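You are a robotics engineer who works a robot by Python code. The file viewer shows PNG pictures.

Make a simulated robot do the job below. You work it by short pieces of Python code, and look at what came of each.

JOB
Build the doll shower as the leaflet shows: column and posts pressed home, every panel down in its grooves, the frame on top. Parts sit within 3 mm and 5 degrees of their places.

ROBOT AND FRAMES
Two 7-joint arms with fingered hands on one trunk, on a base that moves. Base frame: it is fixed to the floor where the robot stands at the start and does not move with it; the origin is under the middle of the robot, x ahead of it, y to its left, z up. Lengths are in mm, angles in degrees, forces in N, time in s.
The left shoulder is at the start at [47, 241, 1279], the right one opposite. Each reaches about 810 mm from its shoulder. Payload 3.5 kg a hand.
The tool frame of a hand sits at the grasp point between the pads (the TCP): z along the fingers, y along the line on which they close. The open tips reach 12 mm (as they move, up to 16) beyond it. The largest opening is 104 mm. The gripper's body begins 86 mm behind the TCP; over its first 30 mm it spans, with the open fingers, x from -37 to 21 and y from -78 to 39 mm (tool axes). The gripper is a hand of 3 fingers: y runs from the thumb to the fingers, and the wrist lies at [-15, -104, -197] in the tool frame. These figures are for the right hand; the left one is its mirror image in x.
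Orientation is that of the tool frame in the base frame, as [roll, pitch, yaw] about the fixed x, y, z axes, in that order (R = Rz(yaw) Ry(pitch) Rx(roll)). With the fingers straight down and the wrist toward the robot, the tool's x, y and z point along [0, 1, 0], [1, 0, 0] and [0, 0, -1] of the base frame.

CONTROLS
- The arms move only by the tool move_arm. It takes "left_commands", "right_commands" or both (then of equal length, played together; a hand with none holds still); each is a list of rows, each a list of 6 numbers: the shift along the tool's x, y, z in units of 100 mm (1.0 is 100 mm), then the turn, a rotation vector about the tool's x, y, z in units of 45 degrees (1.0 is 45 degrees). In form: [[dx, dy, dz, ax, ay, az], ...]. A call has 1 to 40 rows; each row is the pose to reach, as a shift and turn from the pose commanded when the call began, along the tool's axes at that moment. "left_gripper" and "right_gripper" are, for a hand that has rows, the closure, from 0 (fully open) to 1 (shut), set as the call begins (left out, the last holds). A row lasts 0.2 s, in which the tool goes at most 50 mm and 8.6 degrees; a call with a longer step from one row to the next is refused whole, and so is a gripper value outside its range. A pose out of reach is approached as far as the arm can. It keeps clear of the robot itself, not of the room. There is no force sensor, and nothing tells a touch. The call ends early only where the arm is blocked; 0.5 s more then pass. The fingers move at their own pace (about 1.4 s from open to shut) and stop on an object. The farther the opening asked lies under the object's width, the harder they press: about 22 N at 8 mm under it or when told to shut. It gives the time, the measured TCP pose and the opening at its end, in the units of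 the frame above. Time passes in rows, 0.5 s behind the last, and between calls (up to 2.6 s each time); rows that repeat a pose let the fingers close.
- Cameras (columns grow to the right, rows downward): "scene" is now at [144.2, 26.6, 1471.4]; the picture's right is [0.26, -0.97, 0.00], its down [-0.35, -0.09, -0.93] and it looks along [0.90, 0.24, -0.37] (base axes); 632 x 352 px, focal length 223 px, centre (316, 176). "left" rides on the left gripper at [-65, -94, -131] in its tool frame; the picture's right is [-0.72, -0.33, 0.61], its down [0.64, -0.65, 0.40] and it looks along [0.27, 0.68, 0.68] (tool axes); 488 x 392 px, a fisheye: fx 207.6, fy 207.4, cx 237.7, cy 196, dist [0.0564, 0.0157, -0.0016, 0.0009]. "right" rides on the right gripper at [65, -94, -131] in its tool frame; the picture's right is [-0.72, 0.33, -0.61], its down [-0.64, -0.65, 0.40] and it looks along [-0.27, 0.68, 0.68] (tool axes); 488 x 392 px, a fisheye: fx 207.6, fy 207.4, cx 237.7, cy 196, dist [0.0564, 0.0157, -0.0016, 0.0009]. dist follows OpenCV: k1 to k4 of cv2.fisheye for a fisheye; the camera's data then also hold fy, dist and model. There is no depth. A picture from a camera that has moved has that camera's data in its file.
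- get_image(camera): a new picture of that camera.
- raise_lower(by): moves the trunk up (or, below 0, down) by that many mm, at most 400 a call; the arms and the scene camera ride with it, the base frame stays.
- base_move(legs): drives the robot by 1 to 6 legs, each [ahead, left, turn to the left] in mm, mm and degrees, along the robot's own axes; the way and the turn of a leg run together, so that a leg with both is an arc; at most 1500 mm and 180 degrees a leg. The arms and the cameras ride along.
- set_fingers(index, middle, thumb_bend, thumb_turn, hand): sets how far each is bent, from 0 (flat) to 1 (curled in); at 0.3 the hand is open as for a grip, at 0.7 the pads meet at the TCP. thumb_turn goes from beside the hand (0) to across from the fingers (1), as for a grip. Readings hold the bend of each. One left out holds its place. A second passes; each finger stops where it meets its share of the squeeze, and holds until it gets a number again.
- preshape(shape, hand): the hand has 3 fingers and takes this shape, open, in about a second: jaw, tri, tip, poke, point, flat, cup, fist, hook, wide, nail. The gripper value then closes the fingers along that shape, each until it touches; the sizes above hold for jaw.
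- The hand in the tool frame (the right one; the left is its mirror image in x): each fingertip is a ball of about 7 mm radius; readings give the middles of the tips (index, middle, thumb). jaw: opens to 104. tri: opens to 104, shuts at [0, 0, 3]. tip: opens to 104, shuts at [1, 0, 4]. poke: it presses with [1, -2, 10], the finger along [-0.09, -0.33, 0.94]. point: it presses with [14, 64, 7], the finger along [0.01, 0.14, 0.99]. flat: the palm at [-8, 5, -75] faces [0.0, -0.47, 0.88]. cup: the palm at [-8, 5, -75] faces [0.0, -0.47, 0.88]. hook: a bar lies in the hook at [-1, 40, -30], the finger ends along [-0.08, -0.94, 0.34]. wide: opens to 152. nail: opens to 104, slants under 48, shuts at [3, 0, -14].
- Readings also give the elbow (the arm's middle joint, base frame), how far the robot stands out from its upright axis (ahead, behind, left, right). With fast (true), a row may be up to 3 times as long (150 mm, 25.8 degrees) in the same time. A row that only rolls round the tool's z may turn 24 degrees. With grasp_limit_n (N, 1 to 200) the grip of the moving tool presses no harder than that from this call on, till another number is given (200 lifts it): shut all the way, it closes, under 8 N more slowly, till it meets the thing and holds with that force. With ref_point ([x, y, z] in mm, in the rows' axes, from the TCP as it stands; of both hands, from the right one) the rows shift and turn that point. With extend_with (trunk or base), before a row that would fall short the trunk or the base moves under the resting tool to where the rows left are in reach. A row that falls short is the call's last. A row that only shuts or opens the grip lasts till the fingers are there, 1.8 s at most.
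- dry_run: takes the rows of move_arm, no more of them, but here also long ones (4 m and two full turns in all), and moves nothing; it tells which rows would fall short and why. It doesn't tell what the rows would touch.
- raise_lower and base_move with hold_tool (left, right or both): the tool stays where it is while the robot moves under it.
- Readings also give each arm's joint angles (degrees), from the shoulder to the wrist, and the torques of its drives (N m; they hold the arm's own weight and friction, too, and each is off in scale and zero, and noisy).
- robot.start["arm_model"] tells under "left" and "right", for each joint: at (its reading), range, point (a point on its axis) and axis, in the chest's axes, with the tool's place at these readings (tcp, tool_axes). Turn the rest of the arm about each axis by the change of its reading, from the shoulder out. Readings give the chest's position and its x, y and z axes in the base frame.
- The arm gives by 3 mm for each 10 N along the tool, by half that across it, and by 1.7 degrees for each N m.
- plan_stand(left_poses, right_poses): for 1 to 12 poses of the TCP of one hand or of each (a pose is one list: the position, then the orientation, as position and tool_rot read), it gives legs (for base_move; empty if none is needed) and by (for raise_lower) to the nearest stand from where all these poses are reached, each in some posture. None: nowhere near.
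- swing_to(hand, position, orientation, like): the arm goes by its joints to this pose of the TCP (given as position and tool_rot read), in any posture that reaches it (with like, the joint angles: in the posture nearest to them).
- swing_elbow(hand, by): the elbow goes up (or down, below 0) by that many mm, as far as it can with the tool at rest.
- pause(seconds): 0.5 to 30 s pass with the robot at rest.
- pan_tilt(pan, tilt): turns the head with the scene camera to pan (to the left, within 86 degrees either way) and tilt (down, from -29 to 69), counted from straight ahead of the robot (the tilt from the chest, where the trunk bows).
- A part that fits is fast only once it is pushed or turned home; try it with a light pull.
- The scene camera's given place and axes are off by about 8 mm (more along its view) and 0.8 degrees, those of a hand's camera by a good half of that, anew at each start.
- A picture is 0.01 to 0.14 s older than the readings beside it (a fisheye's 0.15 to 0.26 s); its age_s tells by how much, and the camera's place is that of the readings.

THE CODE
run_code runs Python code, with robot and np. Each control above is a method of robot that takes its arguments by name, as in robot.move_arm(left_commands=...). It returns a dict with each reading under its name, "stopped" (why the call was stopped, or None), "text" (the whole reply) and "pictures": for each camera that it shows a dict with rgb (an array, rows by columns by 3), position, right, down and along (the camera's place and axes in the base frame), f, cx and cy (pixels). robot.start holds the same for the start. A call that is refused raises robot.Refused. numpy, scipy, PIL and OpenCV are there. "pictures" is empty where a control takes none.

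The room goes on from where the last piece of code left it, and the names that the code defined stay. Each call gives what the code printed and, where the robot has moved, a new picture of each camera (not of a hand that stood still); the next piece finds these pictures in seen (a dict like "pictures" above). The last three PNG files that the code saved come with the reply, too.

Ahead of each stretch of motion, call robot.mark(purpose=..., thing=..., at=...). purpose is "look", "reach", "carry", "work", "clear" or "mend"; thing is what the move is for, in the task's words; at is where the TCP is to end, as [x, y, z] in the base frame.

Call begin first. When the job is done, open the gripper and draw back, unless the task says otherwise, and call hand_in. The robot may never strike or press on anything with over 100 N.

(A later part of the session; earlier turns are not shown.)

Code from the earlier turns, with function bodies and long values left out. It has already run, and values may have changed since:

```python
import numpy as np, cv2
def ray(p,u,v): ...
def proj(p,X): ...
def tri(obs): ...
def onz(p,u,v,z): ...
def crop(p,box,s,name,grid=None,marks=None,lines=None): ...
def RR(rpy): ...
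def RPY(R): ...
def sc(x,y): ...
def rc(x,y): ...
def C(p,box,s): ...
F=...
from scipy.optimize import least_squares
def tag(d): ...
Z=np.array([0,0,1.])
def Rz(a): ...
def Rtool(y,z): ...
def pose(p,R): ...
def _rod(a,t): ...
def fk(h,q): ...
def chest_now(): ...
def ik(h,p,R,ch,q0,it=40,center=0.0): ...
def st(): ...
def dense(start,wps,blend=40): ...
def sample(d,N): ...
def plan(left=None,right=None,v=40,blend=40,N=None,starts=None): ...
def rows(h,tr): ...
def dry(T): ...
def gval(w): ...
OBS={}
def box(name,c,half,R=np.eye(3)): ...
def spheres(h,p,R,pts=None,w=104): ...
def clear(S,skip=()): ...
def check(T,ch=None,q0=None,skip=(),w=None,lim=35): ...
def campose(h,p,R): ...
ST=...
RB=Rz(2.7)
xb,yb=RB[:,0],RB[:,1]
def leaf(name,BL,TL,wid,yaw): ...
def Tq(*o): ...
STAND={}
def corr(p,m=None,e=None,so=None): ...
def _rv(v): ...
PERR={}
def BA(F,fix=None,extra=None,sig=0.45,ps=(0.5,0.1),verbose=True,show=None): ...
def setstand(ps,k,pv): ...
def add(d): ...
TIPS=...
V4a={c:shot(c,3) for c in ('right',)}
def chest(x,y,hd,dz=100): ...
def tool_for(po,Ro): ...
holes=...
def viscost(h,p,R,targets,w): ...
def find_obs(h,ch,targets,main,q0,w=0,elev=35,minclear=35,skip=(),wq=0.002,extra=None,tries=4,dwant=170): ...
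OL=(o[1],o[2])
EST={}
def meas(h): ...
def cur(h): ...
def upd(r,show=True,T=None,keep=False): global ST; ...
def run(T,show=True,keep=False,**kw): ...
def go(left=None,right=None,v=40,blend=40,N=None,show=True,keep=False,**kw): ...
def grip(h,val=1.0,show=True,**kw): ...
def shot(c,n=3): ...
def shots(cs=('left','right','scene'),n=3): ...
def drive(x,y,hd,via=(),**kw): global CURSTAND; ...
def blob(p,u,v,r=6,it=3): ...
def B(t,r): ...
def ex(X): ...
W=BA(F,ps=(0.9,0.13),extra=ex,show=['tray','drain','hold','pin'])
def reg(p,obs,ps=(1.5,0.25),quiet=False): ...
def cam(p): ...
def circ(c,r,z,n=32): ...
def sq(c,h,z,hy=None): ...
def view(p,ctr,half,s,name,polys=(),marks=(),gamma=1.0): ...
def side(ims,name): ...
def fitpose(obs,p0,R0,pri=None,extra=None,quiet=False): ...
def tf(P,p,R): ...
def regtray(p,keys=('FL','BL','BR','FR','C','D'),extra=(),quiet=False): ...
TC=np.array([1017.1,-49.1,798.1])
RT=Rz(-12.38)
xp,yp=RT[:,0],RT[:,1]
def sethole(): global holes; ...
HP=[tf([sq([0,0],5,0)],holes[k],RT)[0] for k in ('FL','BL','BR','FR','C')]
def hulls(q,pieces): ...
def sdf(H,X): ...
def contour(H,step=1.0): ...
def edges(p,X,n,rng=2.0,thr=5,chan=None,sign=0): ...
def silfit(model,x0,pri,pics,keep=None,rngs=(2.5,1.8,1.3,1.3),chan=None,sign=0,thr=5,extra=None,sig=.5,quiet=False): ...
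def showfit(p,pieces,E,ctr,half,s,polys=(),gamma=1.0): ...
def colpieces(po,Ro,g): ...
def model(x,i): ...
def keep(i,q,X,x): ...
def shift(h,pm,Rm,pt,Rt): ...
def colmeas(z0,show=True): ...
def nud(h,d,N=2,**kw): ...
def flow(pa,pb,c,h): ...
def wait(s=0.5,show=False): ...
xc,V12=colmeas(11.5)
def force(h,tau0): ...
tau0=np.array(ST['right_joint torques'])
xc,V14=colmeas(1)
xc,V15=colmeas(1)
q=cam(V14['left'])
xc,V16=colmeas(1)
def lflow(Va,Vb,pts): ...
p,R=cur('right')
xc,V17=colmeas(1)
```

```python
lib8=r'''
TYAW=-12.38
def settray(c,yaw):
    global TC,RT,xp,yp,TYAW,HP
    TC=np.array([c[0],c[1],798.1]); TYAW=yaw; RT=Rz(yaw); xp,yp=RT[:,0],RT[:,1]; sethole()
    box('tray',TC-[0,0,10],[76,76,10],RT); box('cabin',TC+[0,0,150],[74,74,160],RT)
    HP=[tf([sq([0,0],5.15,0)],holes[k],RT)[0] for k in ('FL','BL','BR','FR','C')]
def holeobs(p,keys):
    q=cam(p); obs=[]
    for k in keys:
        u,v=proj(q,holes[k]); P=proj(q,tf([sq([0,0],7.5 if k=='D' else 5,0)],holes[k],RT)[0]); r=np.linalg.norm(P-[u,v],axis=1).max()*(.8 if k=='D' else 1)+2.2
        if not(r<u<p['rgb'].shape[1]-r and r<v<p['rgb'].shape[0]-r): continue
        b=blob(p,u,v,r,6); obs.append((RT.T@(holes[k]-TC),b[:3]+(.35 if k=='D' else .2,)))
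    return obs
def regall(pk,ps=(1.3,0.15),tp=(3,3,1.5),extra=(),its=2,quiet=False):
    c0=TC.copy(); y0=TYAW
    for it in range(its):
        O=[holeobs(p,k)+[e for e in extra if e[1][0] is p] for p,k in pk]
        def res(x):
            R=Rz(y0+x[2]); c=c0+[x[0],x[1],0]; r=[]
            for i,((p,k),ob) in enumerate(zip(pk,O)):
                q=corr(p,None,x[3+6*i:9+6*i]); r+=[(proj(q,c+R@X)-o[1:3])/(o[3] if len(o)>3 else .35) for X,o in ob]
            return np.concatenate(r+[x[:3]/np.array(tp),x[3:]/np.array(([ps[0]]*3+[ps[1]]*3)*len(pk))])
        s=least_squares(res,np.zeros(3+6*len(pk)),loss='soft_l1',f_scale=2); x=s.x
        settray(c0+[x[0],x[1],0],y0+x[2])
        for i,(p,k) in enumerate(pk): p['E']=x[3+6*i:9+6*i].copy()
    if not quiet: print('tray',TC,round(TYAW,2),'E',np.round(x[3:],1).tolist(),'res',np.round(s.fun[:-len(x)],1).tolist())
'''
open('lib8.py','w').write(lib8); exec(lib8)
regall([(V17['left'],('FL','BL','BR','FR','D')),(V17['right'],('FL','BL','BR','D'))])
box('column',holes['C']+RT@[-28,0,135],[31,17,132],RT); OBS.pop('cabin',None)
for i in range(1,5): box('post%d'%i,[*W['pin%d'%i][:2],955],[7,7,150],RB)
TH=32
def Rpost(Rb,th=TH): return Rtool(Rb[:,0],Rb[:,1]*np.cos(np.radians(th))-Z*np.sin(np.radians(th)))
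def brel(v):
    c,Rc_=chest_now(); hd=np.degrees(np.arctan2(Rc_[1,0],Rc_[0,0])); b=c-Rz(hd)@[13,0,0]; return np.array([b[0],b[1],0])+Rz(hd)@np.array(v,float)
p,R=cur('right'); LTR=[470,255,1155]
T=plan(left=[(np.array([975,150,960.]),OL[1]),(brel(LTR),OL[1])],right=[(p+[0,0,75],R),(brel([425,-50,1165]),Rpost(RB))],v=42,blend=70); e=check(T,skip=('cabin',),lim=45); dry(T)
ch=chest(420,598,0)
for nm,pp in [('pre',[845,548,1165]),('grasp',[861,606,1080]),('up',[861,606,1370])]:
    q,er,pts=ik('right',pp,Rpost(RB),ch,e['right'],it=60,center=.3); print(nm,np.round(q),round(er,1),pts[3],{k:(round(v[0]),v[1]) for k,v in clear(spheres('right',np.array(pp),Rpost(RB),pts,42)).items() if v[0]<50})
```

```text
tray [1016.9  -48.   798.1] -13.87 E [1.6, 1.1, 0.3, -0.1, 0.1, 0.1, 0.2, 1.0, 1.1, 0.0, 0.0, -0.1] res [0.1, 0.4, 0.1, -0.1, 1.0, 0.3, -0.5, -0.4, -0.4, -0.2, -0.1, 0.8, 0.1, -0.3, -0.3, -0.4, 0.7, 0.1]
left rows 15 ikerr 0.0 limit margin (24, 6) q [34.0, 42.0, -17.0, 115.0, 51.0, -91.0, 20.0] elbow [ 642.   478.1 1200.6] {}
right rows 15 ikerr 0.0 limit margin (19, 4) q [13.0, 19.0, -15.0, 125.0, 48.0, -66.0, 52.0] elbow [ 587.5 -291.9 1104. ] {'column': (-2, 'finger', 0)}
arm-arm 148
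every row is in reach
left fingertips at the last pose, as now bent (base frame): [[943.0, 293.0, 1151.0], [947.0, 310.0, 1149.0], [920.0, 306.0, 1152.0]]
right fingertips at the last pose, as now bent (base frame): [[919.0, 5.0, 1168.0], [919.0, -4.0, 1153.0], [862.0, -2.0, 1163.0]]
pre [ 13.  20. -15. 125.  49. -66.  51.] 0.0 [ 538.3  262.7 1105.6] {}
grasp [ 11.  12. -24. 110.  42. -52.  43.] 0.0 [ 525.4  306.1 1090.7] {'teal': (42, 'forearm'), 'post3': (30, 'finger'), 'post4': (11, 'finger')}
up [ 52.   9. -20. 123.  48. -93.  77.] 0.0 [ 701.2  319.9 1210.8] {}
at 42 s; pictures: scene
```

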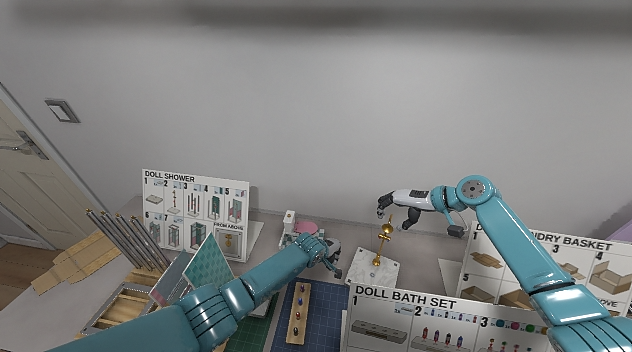

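```python
robot.mark(purpose="clear",thing="column",at=T['right'][-1][0].tolist())
run(T)
robot.mark(purpose="reach",thing="post",at=[861,606,1080])
drive(420,598,0)
K1=shots()
def postmodel(po,Ro,hw=7,L=283.5): return [np.array(tf([sq([0,0],hw,z)],po,Ro)[0]) for z in (0,L)]+[tf([[[a*hw,b*hw,0],[a*hw,b*hw,L]]],po,Ro)[0] for a in (1,-1) for b in (1,-1)]
PP=[np.array([*W['pin%d'%i][:2],810]) for i in (1,2,3,4)]
fa,a=view(K1['left'],[860,640,1060],(60,55),10,'a.png',[sum([postmodel(p,RB) for p in PP],[])])
fb,b=view(K1['right'],[860,640,1060],(60,55),10,'b.png',[sum([postmodel(p,RB) for p in PP],[])])
```

```text
left meas-cmd [-1.2  0.8  0.1] [0.16, -0.13, -0.04]
    right meas-cmd [ 0.   0.5 -0.5] [0.1, 0.0, -0.2]
t 45.6 base [468.8, 45.3, 0.5] chest [479.3, 40.8, 1380.3] trunk [-475.0, 279.0]
  left [932.0, 302.1, 1155.1] [-178.8, 5.3, 74.9] w 8.3 q [34.1, 41.3, -16.6, 115.5, 50.7, -90.9, 19.8] el [641.9, 474.4, 1201.6]
  right [891.9, -3.7, 1164.5] [-180.0, -58.1, 92.5] w 42.2 q [12.8, 18.7, -14.6, 125.1, 47.8, -66.4, 51.4] el [585.5, -287.4, 1101.4]
t 48.9 base [423.3, 586.8, -0.0] chest [433.6, 589.1, 1381.8] trunk [-475.0, 279.0]
  left [893.6, 840.4, 1153.8] [-178.7, 5.3, 74.0] w 8.3 q [34.1, 41.3, -16.7, 115.4, 50.7, -90.9, 19.8] el [606.2, 1021.2, 1199.3]
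  right [846.8, 536.2, 1164.8] [179.9, -58.2, 91.6] w 42.2 q [12.8, 18.7, -14.6, 125.1, 47.8, -66.4, 51.3] el [533.6, 259.0, 1103.1]
at 49 s; pictures: scene, right, left, a.png, b.png
```

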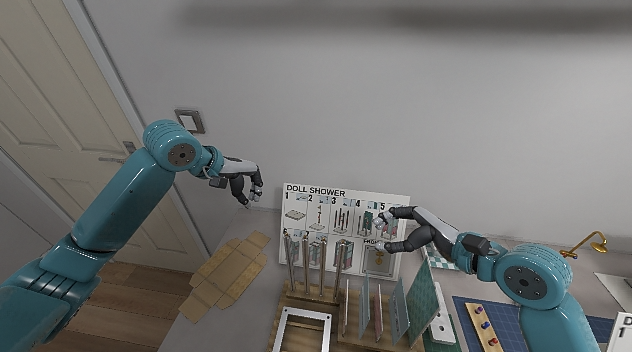

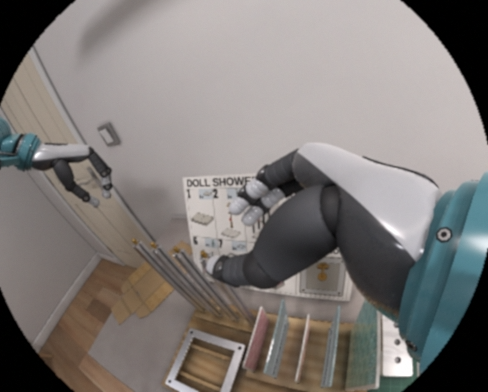

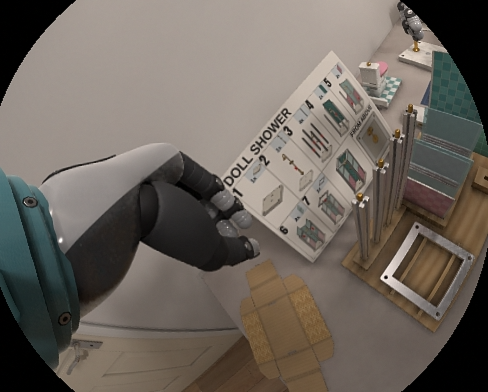

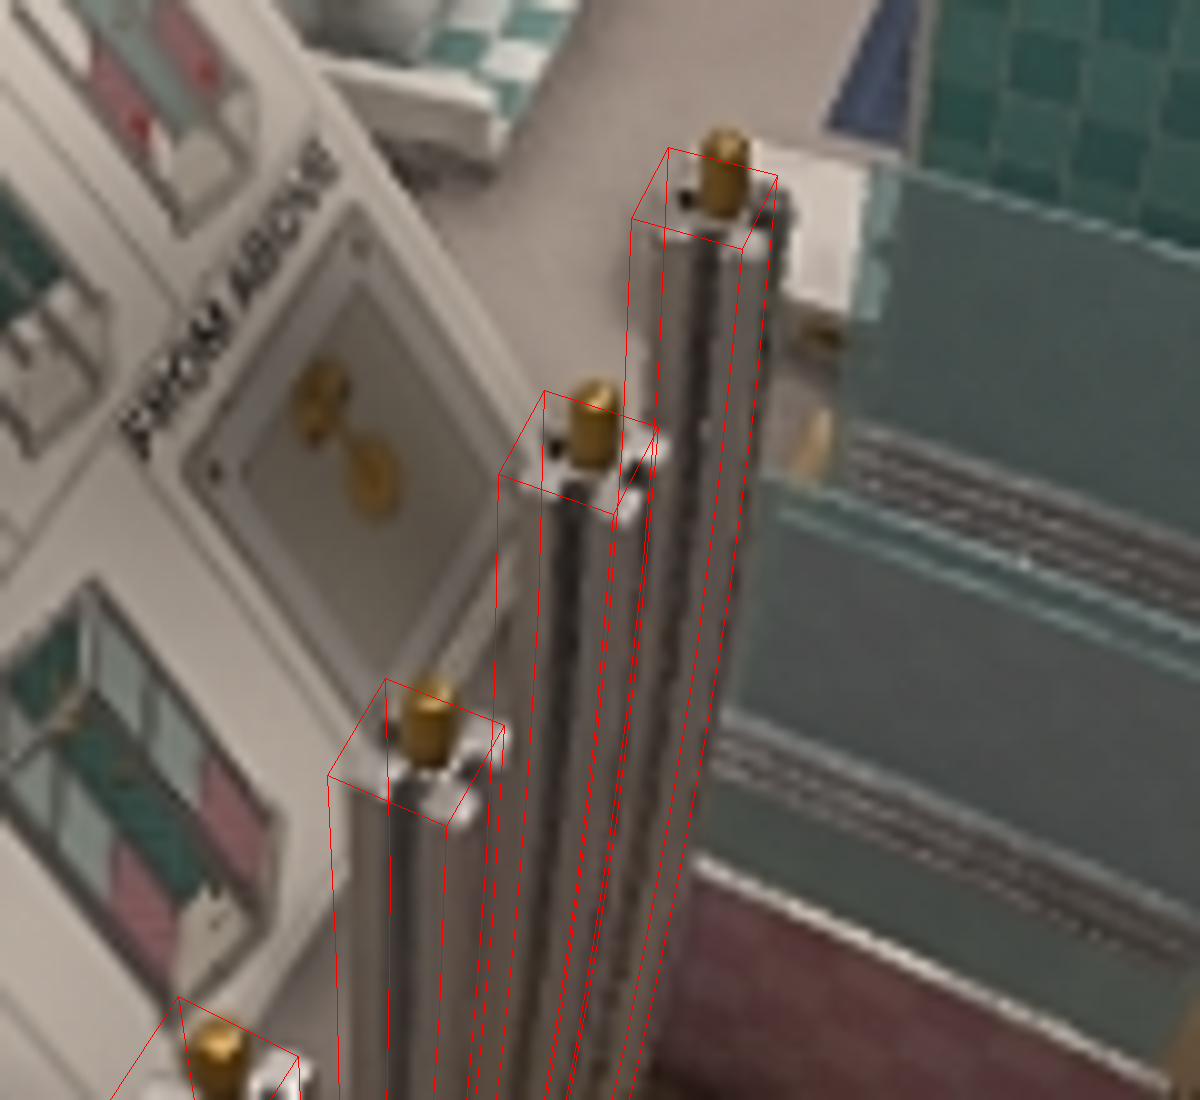

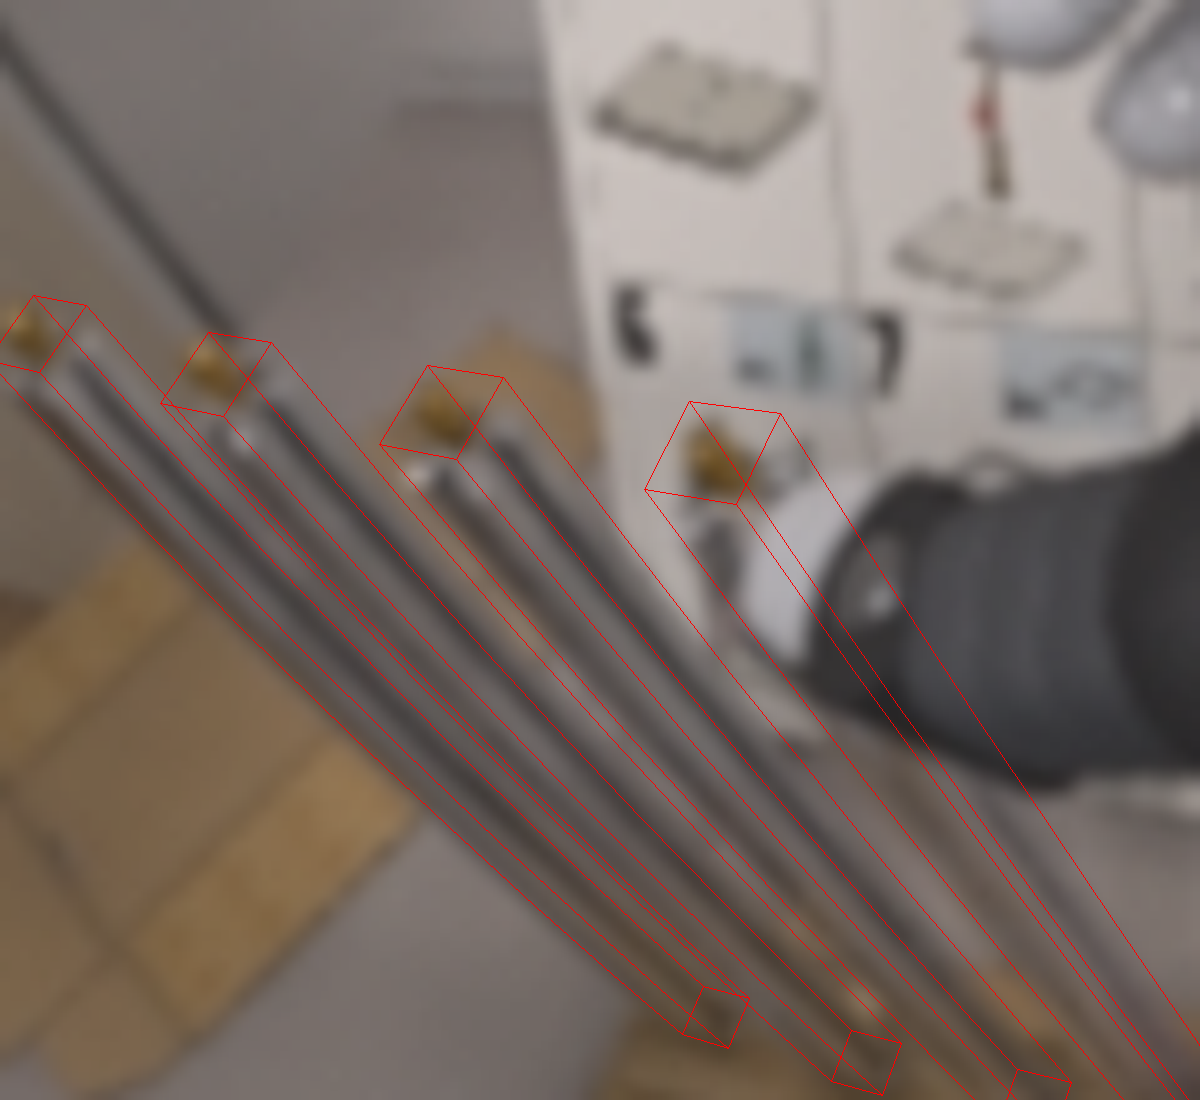

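```python
def gold(p,u,v,r=6,it=4):
    I=p['rgb'].astype(float); G=(I[...,0]+.3*I[...,1]-1.3*I[...,2])/(I.sum(-1)/3+40)*100; V,U=np.mgrid[:G.shape[0],:G.shape[1]]
    for k in range(it):
        d=np.hypot(U-u,V-v); m=d<=r; bg=np.percentile(G[(d>r*.8)&(d<r*1.2)],50); pk=np.percentile(G[m],95)
        w=np.clip(((G-bg)/(pk-bg)-.3)/.35,0,1)*m; u,v=(w*U).sum()/w.sum(),(w*V).sum()/w.sum()
    return (p,u,v,0.35)
LP={4:(724,178),3:(594,428),2:(430,724),1:(220,1060)}; RP={4:(716,460),3:(445,412),2:(212,370),1:(25,330)}
for i in (1,2,3,4):
    a=gold(*fa(*LP[i]),8); b=gold(*fb(*RP[i]),6)
    print(i,np.round(np.array(a[1:3])-fa(*LP[i])[1:],1),np.round(np.array(b[1:3])-fb(*RP[i])[1:],1),Tq(a,b),W['pin%d'%i])
    F['pin%d'%i]+=[a,b]
fa2,_=view(K1['left'],(415,250),(70,85),7,'a.png',marks=[W[k] for k in ('fFL','fFR','fBL','fBR','p1tf','p1tb','bFL')])
fb2,_=view(K1['right'],(290,335),(130,56),5,'b.png',marks=[W[k] for k in ('fFL','fFR','fBL','fBR','p1tf','p1tb','g1tb','g2tb','ttb','sh1','sh4')])
```

```text
1 [-0.1 -0.1] [0.1 0.1] (array([ 854.7,  740.2, 1096.5]), [0.3, 0.3]) [ 856.1  741.9 1098.7]
2 [-0.1 -0.1] [0.  0.2] (array([ 856.5,  695.4, 1096. ]), [0.4, 0.4]) [ 857.3  697.5 1098.7]
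3 [ 0.1 -0.1] [ 0.4 -0.4] (array([ 859.4,  649.7, 1095.3]), [0.3, 0.3]) [ 859.9  652.4 1098.7]
4 [ 0.  -0.3] [0.4 0.6] (array([ 860.6,  604.7, 1094.7]), [0.6, 0.6]) [ 862.4  607.7 1098.4]
at 49 s; pictures: a.png, b.png
```

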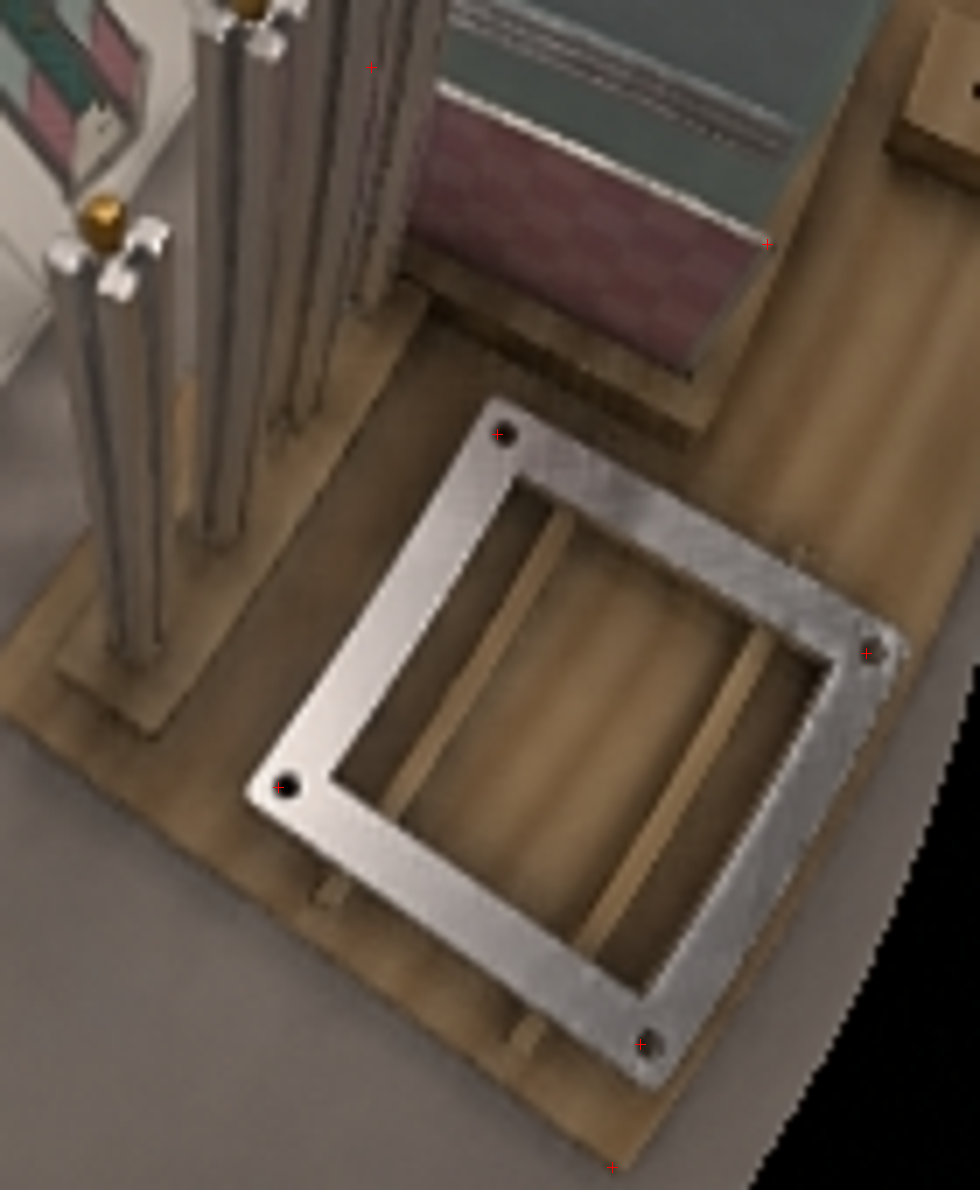

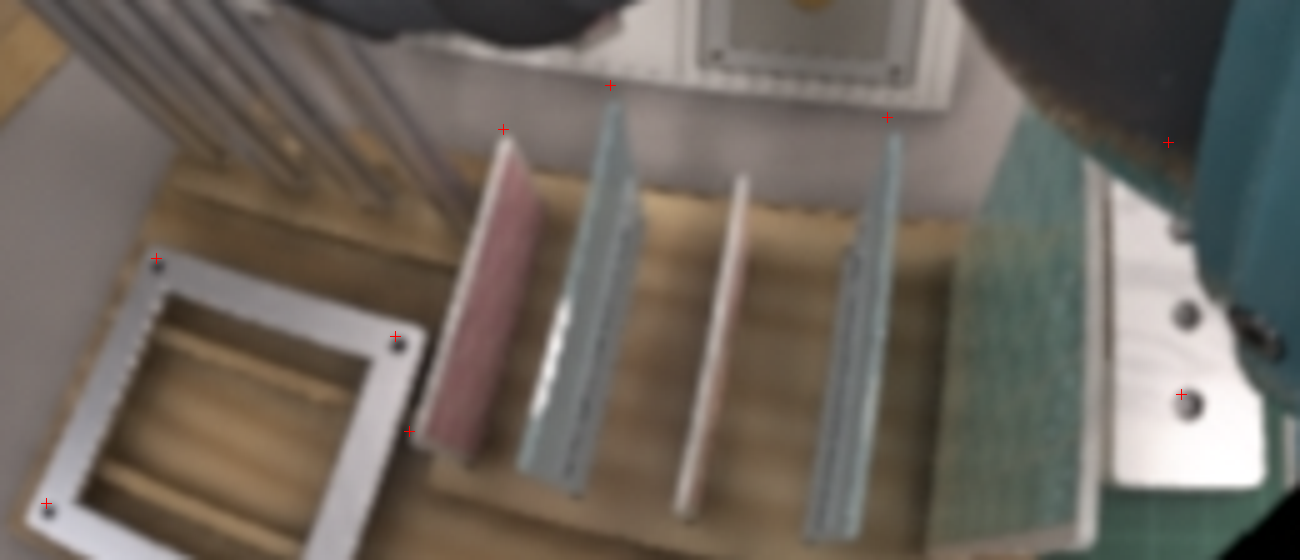

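```python
add(dict(fBL=[fa2(287,786),fb2(158,267)],fBR=[fa2(505,434),fb2(399,345)],fFR=[fa2(873,653)],fFL=[fa2(649,1043),fb2(48,511)],sh4=[fb2(1188,405)],p1tb=[fb2(506,135)+(.8,)],p1tf=[fa2(771,242),fb2(421,444)+(.8,)],g1tb=[fb2(615,98)+(.8,)],g2tb=[fb2(895,130)+(.8,)],g1tf=[fb2(526,470)+(.8,)],g2tf=[fb2(851,541)+(.8,)],p2tf=[fb2(684,517)+(.8,)],bFL=[fa2(620,1170)]))
TIPS=[t[:4]+(1.0,) for t in TIPS]
for V in (V4a,):
    p_,R_=V['right']['tools']['right']; f_=C(V['right'],(170,180),9)
    TIPS+=[(V['right'],p_+R_@V['right']['tips']['right'][0],*f_(572,330)[1:],1.),(V['right'],p_+R_@V['right']['tips']['right'][1],*f_(692,415)[1:],1.)]
W=BA(F,ps=(0.9,0.15),extra=ex,show=['pin','f','p1','g1','g2','tt'])
def truepose(p,e=None,so=None):
    h=p['cam']; a=corr(p); b=corr(p,None,p.get('E') if e is None else e,so)
    A=np.stack([a['right'],a['down'],a['along']],1); Bm=np.stack([b['right'],b['down'],b['along']],1); D=Bm@A.T
    pt,Rt=p['tools'][h]; return b['position']+D@(pt-a['position']),D@Rt
tp_,tR_=truepose(K1['right'],PERR[id(K1['right'])],STAND[K1['right']['stand']]); print(tp_,RPY(tR_),meas('right')[0])
```

```text
scene [-1.49, -0.25, 4.29, -0.68, 0.61, -0.02] [1.48, 1.52, 1.41, 0.13, 0.13, 0.11]
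left [0.46, 0.67, 0.73, 0.16, 0.21, -0.22] [0.84, 0.93, 1.17, 0.1, 0.1, 0.1]
right [0.37, 1.27, 2.27, -0.47, 0.38, -0.44] [0.52, 0.55, 1.1, 0.1, 0.1, 0.1]
stands {0: [-0.95, -0.04, 0.07, -0.0], 1: [0.5, 0.28, -0.14, -0.0], 2: [-0.0, -0.0, -0.0, -0.0], 3: [0.82, 0.97, -0.02, 0.02], 4: [1.33, 1.37, 0.14, 0.07]}
pic err rms [0.48, 0.48, 0.34, 0.08, 0.06, 0.05]
pin1 [ 855.7  741.4 1098.3] [1.2 1.2 1.2] [0.2, 0.3, 0.2, 0.4, 0.2, 0.1, 0.2]
pin2 [ 857.5  696.9 1098. ] [1.1 1.2 1.2] [0.3, 0.3, 0.2, 0.1, 0.1, 0.2, 0.2, 0.1]
pin3 [ 860.2  651.7 1097.7] [1.1 1.1 1.2] [0.4, 0.7, 0.3, 0.1, 0.6, 0.0, 0.4, 0.5]
pin4 [ 861.7  607.  1097.5] [1.1 1.1 1.2] [0.2, 1.1, 0.4, 0.4, 0.8, 0.3, 0.3, 0.1, 0.6]
fBL [794.  748.1 808.5] [1.3 1.4 1.9] [0.3, 0.7, 0.2, 0.4, 0.8, 0.6, 0.1, 0.3]
fBR [799.9 620.1 808.7] [1.2 1.2 1.8] [0.1, 0.6, 0.1, 0.2, 0.3, 0.1, 0.3]
fFR [671.3 614.7 808.9] [1.  1.1 1.7] [0.4, 0.4, 0.3, 0.1, 0.2, 0.4, 0.4, 0.4, 0.1]
fFL [666.4 742.6 809.2] [1.1 1.3 1.8] [0.3, 0.3, 0.2, 0.2, 0.3, 0.2, 0.4]
col [708.  425.4 811. ] [1.3 1.2 2. ] [0.6, 0.9, 0.4, 0.5, 0.8, 0.5, 0.5, 1.6, 0.4, 0.7, 0.4]
p1tb [879.7 577.9 895.1] [1.6 1.2 1.8] [0.1, 0.8, 1.4, 0.3, 0.5, 1.1]
p1tf [761.6 572.  898.8] [1.  1.1 1.4] [0.8, 1.2, 1.1, 0.2, 0.9, 0.5, 0.4, 0.1, 0.3, 0.5, 0.9]
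p1bf [761.7 572.2 810.7] [1.3 1.1 1.8] [0.4, 0.7, 0.3, 0.4, 0.1, 0.9, 0.4]
g1tb [882.4 529.  954.6] [1.5 1.2 1.6] [0.3, 0.3, 0.5, 0.6]
g1bf [762.7 527.2 809.3] [1.1 1.1 1.6] [0.1, 0.2, 0.4, 0.4, 0.8, 0.4, 0.4, 0.3, 0.2, 0.0]
p2bf [765.4 482.6 810.9] [1.3 1.2 1.9] [0.4, 1.9, 0.2, 1.3, 0.5, 1.0, 0.1]
g2bf [766.2 437.5 810.2] [1.1 1.  1.6] [0.3, 0.5, 0.1, 0.5, 0.9, 0.1, 0.3, 0.2, 0.3]
ttb [ 885.8  407.4 1064.8] [1.  1.  1.2] [0.3, 0.3, 1.1, 0.4, 0.1, 0.6, 0.7, 0.2, 0.0, 0.1, 0.1]
ttf [ 769.4  402.2 1065.2] [0.9 0.9 1.1] [1.8, 0.2, 0.9, 0.6, 0.5, 0.3, 0.2, 0.4, 0.5, 0.1, 0.4]
g2tf [766.5 434.3 956.7] [1.1 1.2 1.6] [0.3, 0.4, 0.4, 0.2, 0.8]
g2tb [885.8 439.4 954.4] [1.5 1.4 1.7] [0.4, 0.5, 0.3, 0.3, 0.2]
g1tf [763.5 522.8 954.9] [1.1 1.2 1.8] [0.2, 0.3, 0.2]
[ 848.9  539.3 1165.7] [179.7 -58.2  91.9] [ 846.8  536.2 1164.8]
at 49 s; pictures: none, as the robot has not moved
```

```python
def setest(h,p,R): EST[h]=(np.array(p,float),R,0.3)
setest('right',tp_,tR_)
Rg=Rpost(RB); pg=np.array([*W['pin4'][:2],1078.])-2.1*yb+0.4*xb
T=plan(right=[(pg-40*Rg[:,2],Rg),(pg,Rg)],v=22); check(T,lim=40)
run(T,keep=True,right_gripper=gval(36)); wait()
K2=shots()
def pinpair(V,X,rl=8,rr=8):
    a=gold(V['left'],*proj(cam(V['left']),X),rl); b=gold(V['right'],*proj(cam(V['right']),X),rr); return a,b
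tips=[cur('right')[0]+cur('right')[1]@t for t in np.array(ST['right_fingertips'])]
PP=[np.array([*W['pin%d'%i][:2],810]) for i in (1,2,3,4)]
fa,a=view(K2['left'],[861,607,1080],(30,40),11,None,[postmodel(PP[3],RB,L=283)],marks=tips+[W['pin4']])
fb,b=view(K2['right'],[861,607,1080],(35,40),11,None,[postmodel(PP[3],RB,L=283)],marks=tips+[W['pin4']]); side([a,b],'a.png')
```

```text
right rows 8 ikerr 0.0 limit margin (20, 4) q [11.0, 10.0, -24.0, 108.0, 41.0, -53.0, 42.0] elbow [ 525.   307.3 1090. ] {'post3': (32, 'finger', 7), 'post4': (13, 'finger', 7)}
    right meas-cmd [-2.7 -2.  -1. ] [0.1, 0.06, -0.12]
t 50.9 base [423.3, 587.3, -0.0] chest [434.0, 589.7, 1380.3] trunk [-475.0, 279.0]
  left [893.5, 840.8, 1154.0] [-178.7, 5.3, 74.0] w 8.3 q [34.1, 41.3, -16.7, 115.4, 50.7, -91.0, 19.8] el [608.5, 1023.8, 1199.8]
  right [859.5, 602.9, 1077.0] [-179.9, -58.1, 92.5] w 35.7 q [11.3, 12.8, -26.1, 109.2, 41.2, -50.7, 44.5] el [526.9, 292.0, 1091.5]
at 51 s; pictures: scene, right, a.png
```

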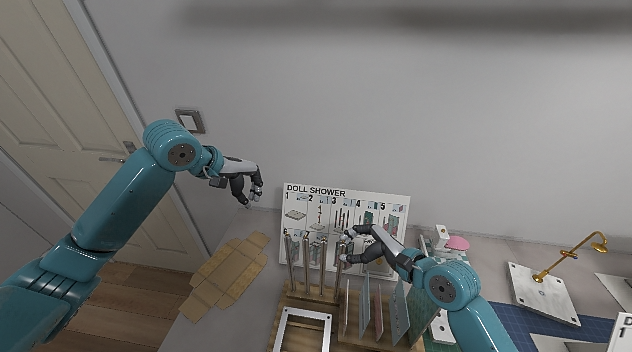

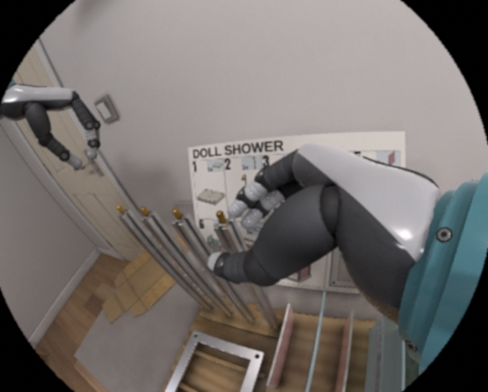

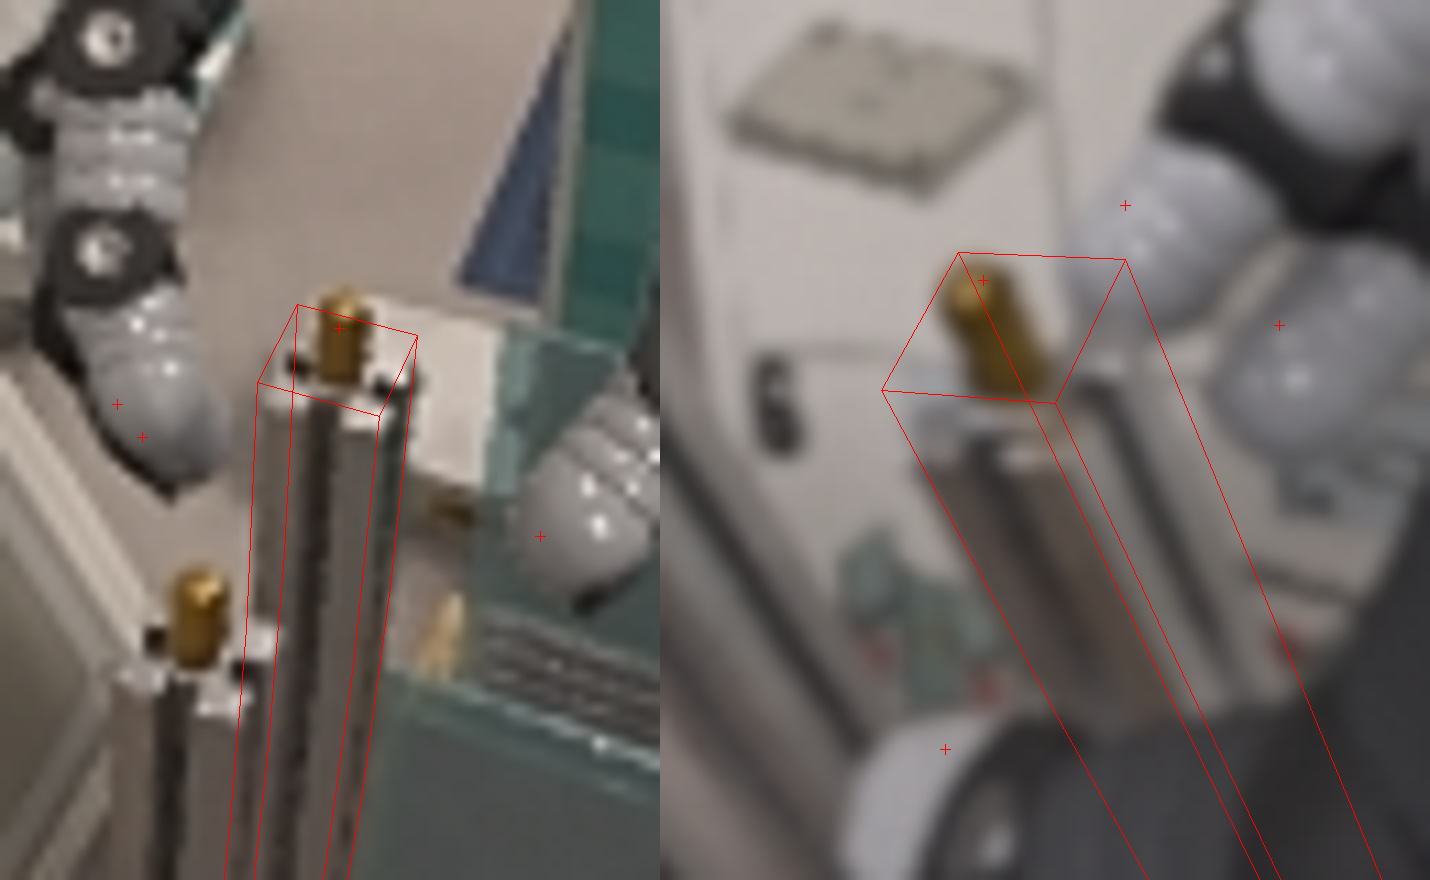

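```python
def regpins(V,ids=(1,2,3,4),guess=None):
    for c in ('left','right'):
        p=V[c]; p.pop('E',None)
        if guess is not None: p['E']=np.concatenate([np.stack([p['right'],p['down'],p['along']])@guess,[0,0,0]])
        for it in range(2):
            obs=[]
            for i in ids:
                X=W['pin%d'%i]; q=cam(p); d=np.linalg.norm(X-q['position']); u,v=proj(q,X)
                if 10<u<478 and 10<v<382: obs.append((X,gold(p,u,v,7.5*207/d+1.5)))
            reg(p,obs,ps=(2.5,0.15),quiet=it==0)
regpins(K2,guess=np.array([2.,2,1]))
tp_,tR_=truepose(K2['right']); print('true',tp_,'est',cur('right')[0],'target',pg)
tips=[tp_+tR_@t for t in np.array(ST['right_fingertips'])]; print([RB.T@(t-W['pin4']) for t in tips])
fa,a=view(K2['left'],[861,607,1080],(36,40),10,None,[postmodel(PP[3],RB,L=283)],marks=tips+[W['pin4']])
fb,b=view(K2['right'],[861,607,1080],(35,40),10,None,[postmodel(PP[3],RB,L=283)],marks=tips+[W['pin4']]); side([a,b],'a.png')
```

```text
reg left [-0.28, -1.07, -0.37, 0.01, -0.01, -0.06] res [0.4, -0.1, 0.1, 0.8, -0.9, -0.8, 0.3, -0.0]
reg right [-0.6, -3.75, -0.21, 0.02, -0.04, -0.03] res [-0.2, 0.1, -0.7, 0.2, 1.5, 0.1, -0.5, -0.4]
true [ 861.8  603.6 1080. ] est [ 862.2  604.9 1078. ] target [ 862.2  604.9 1078. ]
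[array([ 24.7,   2.6, -14.6]), array([ 25.3,  -7.1, -28.9]), array([-25.7,  -0.9, -19.4])]
at 51 s; pictures: a.png
```

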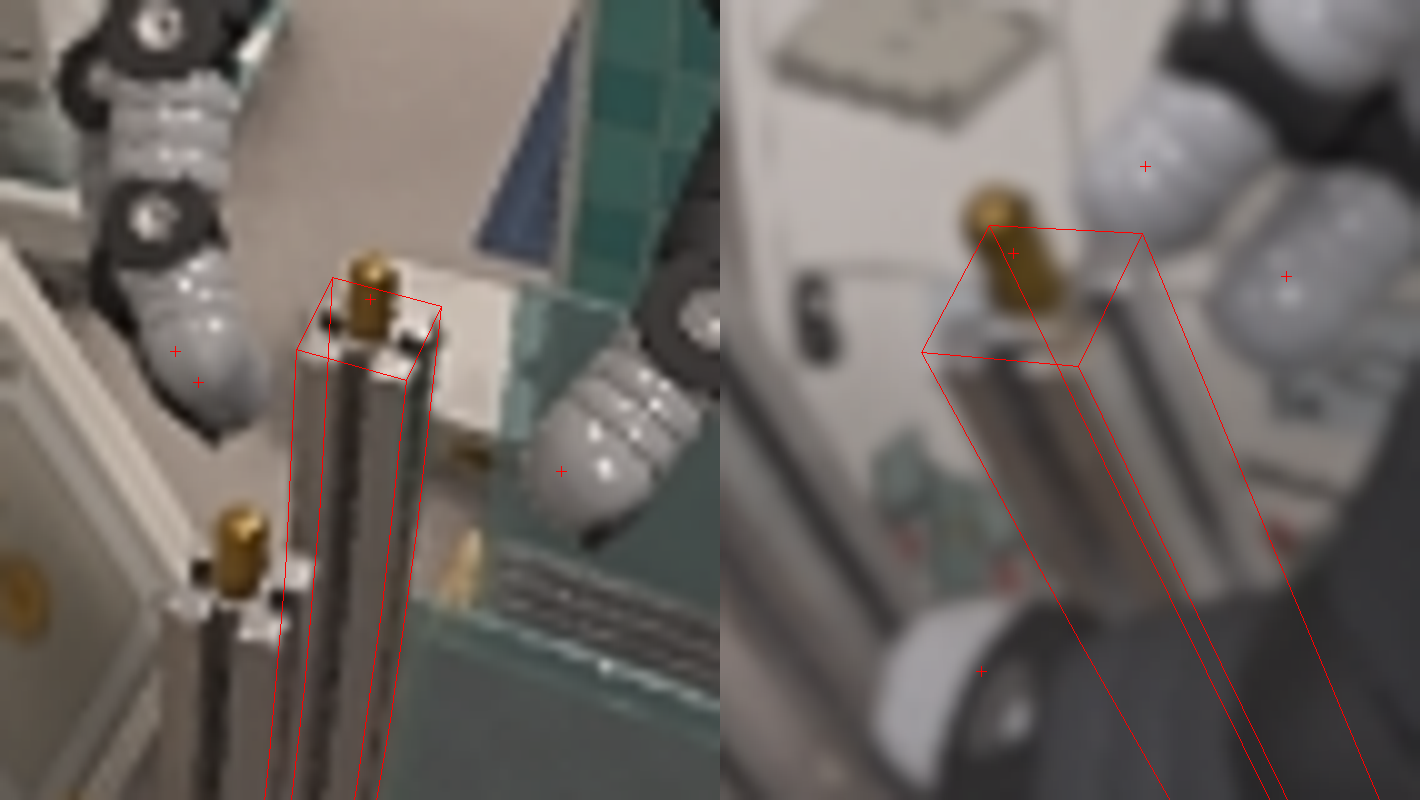

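```python
setest('right',tp_,tR_)
p,R=cur('right'); tgt=p+RB@[0.7,2.4,-1]
run({'right':[(tgt,R)]*2},keep=True,right_gripper=1.0); wait()
print(ST['right_fingertips'],ST['right_bend'],ST['right_gripper_width'])
K3=shots(('left','right')); regpins(K3,(1,2,3),guess=np.array([2.,1,2]))
tp_,tR_=truepose(K3['right']); tips=[tp_+tR_@t for t in np.array(ST['right_fingertips'])]; print([RB.T@(t-W['pin4']) for t in tips])
fa,a=view(K3['left'],[861,607,1080],(36,40),10,None,[postmodel(PP[3],RB,L=283)],marks=tips+[W['pin4']])
fb,b=view(K3['right'],[861,607,1080],(35,40),10,None,[postmodel(PP[3],RB,L=283)],marks=tips+[W['pin4']]); side([a,b],'a.png')
```

```text
right meas-cmd [-2.3 -0.5 -3.3] [-0.01, 0.03, -0.04]
t 52.3 base [423.3, 587.3, -0.0] chest [434.1, 589.8, 1380.3] trunk [-475.0, 279.0]
  left [893.5, 840.8, 1153.9] [-178.7, 5.3, 74.0] w 8.3 q [34.1, 41.3, -16.7, 115.4, 50.7, -91.0, 19.8] el [608.5, 1023.8, 1199.8]
  right [860.1, 605.5, 1075.7] [-179.9, -58.1, 92.5] w 17.3 q [11.5, 12.5, -26.3, 108.8, 40.9, -50.5, 44.5] el [523.5, 295.1, 1093.6]
[[5.8, 10.5, 5.8], [-10.6, 9.0, 4.4], [0.8, -17.3, 3.3]] [0.67, 0.67, 0.63, 1.0] 8.8
reg left [-0.17, -1.18, -0.46, 0.0, -0.01, -0.06] res [0.3, -0.1, 0.3, 0.9, -0.6, -0.9]
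reg right [0.34, -2.23, -2.33, 0.02, -0.04, 0.01] res [-0.0, -0.0, -0.9, -0.0, 0.7, -0.1]
[array([  8.9,   5.3, -16.8]), array([  7.4,  -4.5, -30. ]), array([-18.9,   0.6, -19.7])]
at 53 s; pictures: scene, right, a.png
```

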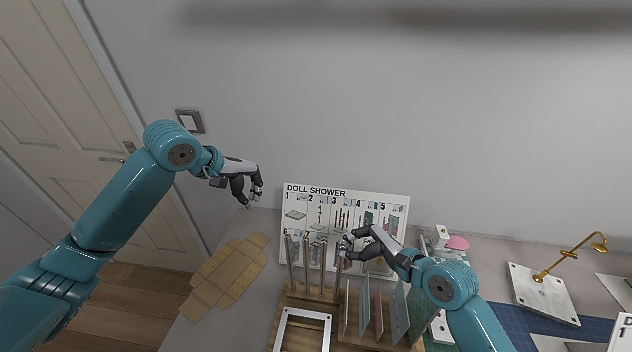

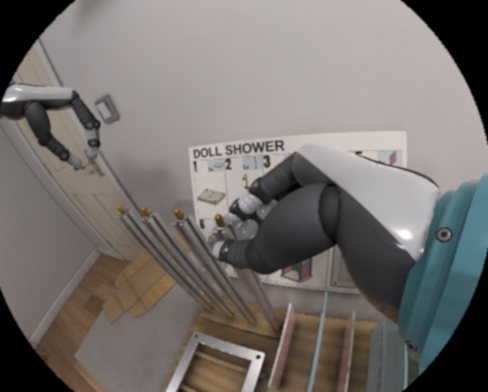

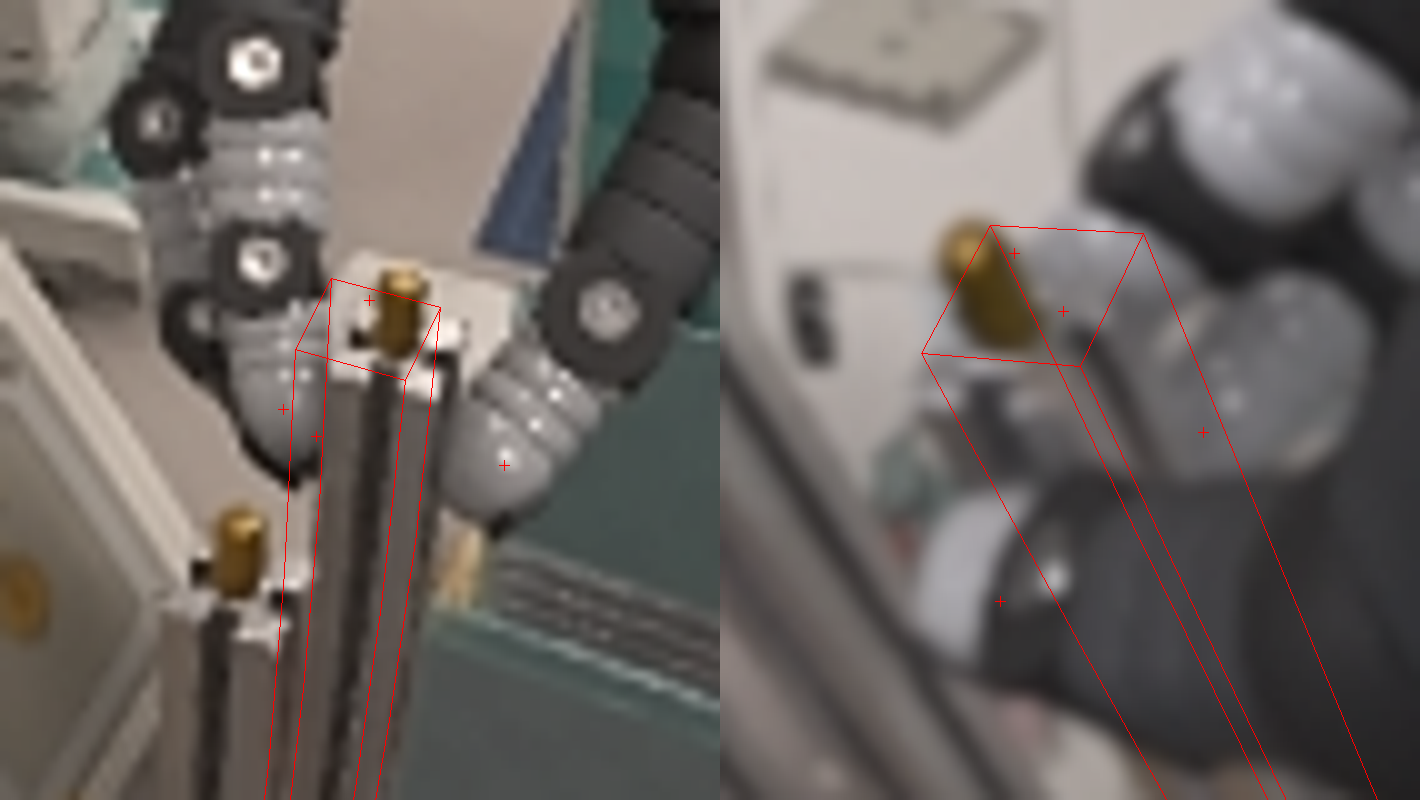

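```python
robot.mark(purpose="carry",thing="post",at=[1094,-3,1068])
setest('right',tp_,tR_); p,R=cur('right')
OBS.pop('post4')
a=plan(right=[(p+RB@[2.5,0,22],R)],N=4)['right']
b=plan(right=[(p+RB@[5,0,45],R),(p+[64,8,62],R)],v=22,starts={'right':a[-1]})['right']
run({'right':a[:3]+b},keep=True); wait()
print(ST['right_fingertips'],ST['right_bend'],ST['right_gripper_width'])
K4=shots()
po=np.array([*W['pin4'][:2],810])+[64,8,62]
fa,a=view(K4['left'],po+[0,0,140],(40,75),7,None,[postmodel(po,RB,L=283)])
fb,b=view(K4['right'],po+[0,0,170],(55,75),7,None,[postmodel(po,RB,L=283)]); side([a,b],'a.png')
```

```text
right meas-cmd [ 0.3  2.3 -2. ] [-0.04, 0.07, 0.17]
t 55.1 base [423.2, 587.3, -0.0] chest [434.0, 590.0, 1380.0] trunk [-475.0, 279.0]
  left [893.4, 841.0, 1154.0] [-178.7, 5.3, 74.0] w 8.3 q [34.1, 41.3, -16.7, 115.5, 50.7, -91.0, 19.8] el [608.5, 1023.8, 1199.8]
  right [924.5, 614.6, 1138.8] [-179.8, -58.1, 92.6] w 5.0 q [28.2, 12.1, -29.0, 101.0, 44.1, -54.9, 51.3] el [608.2, 296.0, 1126.3]
[[4.1, 8.8, 4.9], [-10.7, 10.0, 3.8], [-1.9, -13.0, 2.4]] [0.67, 0.68, 0.66, 1.0] 5.0
at 56 s; pictures: scene, right, a.png
```

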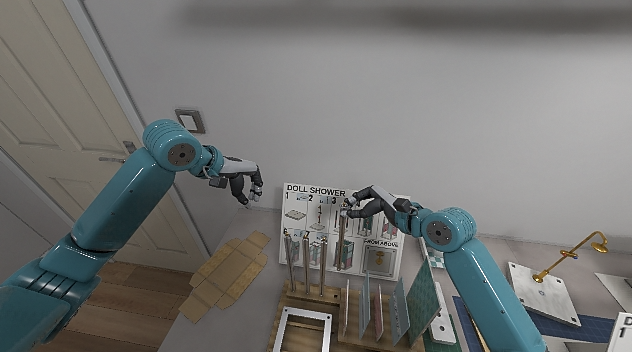

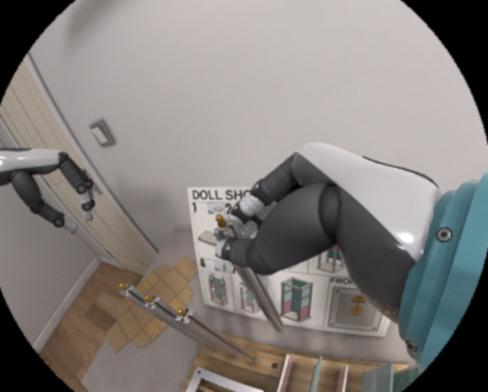

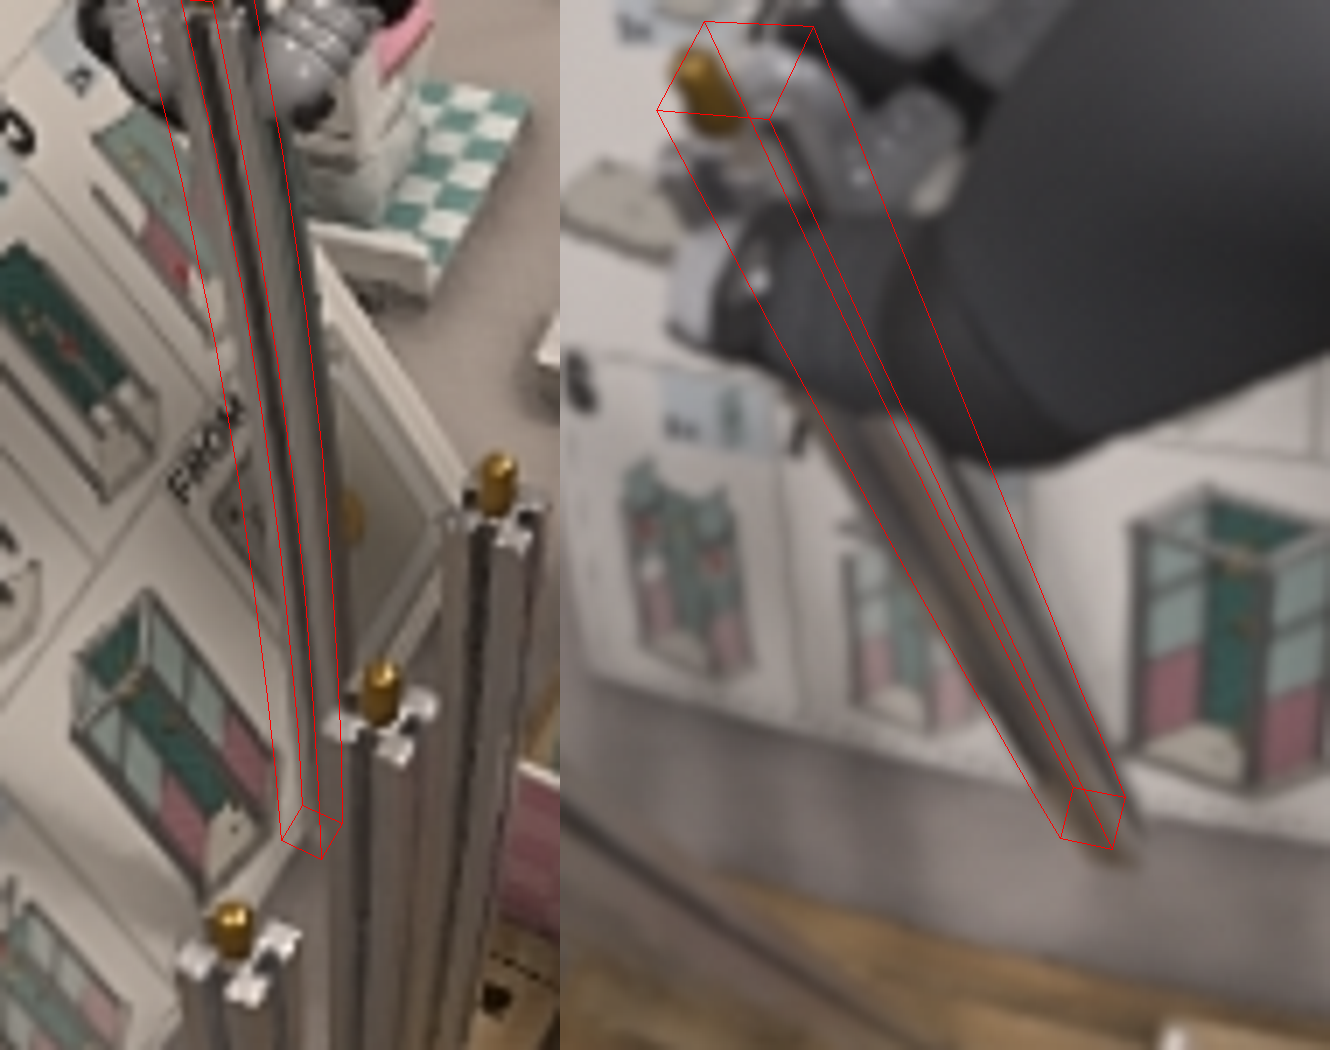

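```python
drive(466,40,0,via=[(440,470,0)])
wait()
Q1=shots()
p,R=meas('right')
print(p)
view(Q1['left'],(390,150),(95,95),6,'a.png',[HP])
```

```text
t 59.7 base [461.0, 48.6, -0.5] chest [472.7, 47.8, 1380.6] trunk [-475.0, 279.0]
  left [933.0, 298.4, 1155.0] [-178.7, 5.4, 73.7] w 8.3 q [34.1, 41.3, -16.6, 115.4, 50.7, -91.0, 19.8] el [646.0, 481.0, 1197.8]
  right [961.8, 70.2, 1139.0] [-180.0, -58.0, 92.4] w 3.9 q [28.2, 12.1, -29.0, 101.1, 44.0, -54.9, 51.3] el [642.5, -244.2, 1122.4]
[ 962.   70. 1139.]
at 60 s; pictures: scene, right, left, a.png
```

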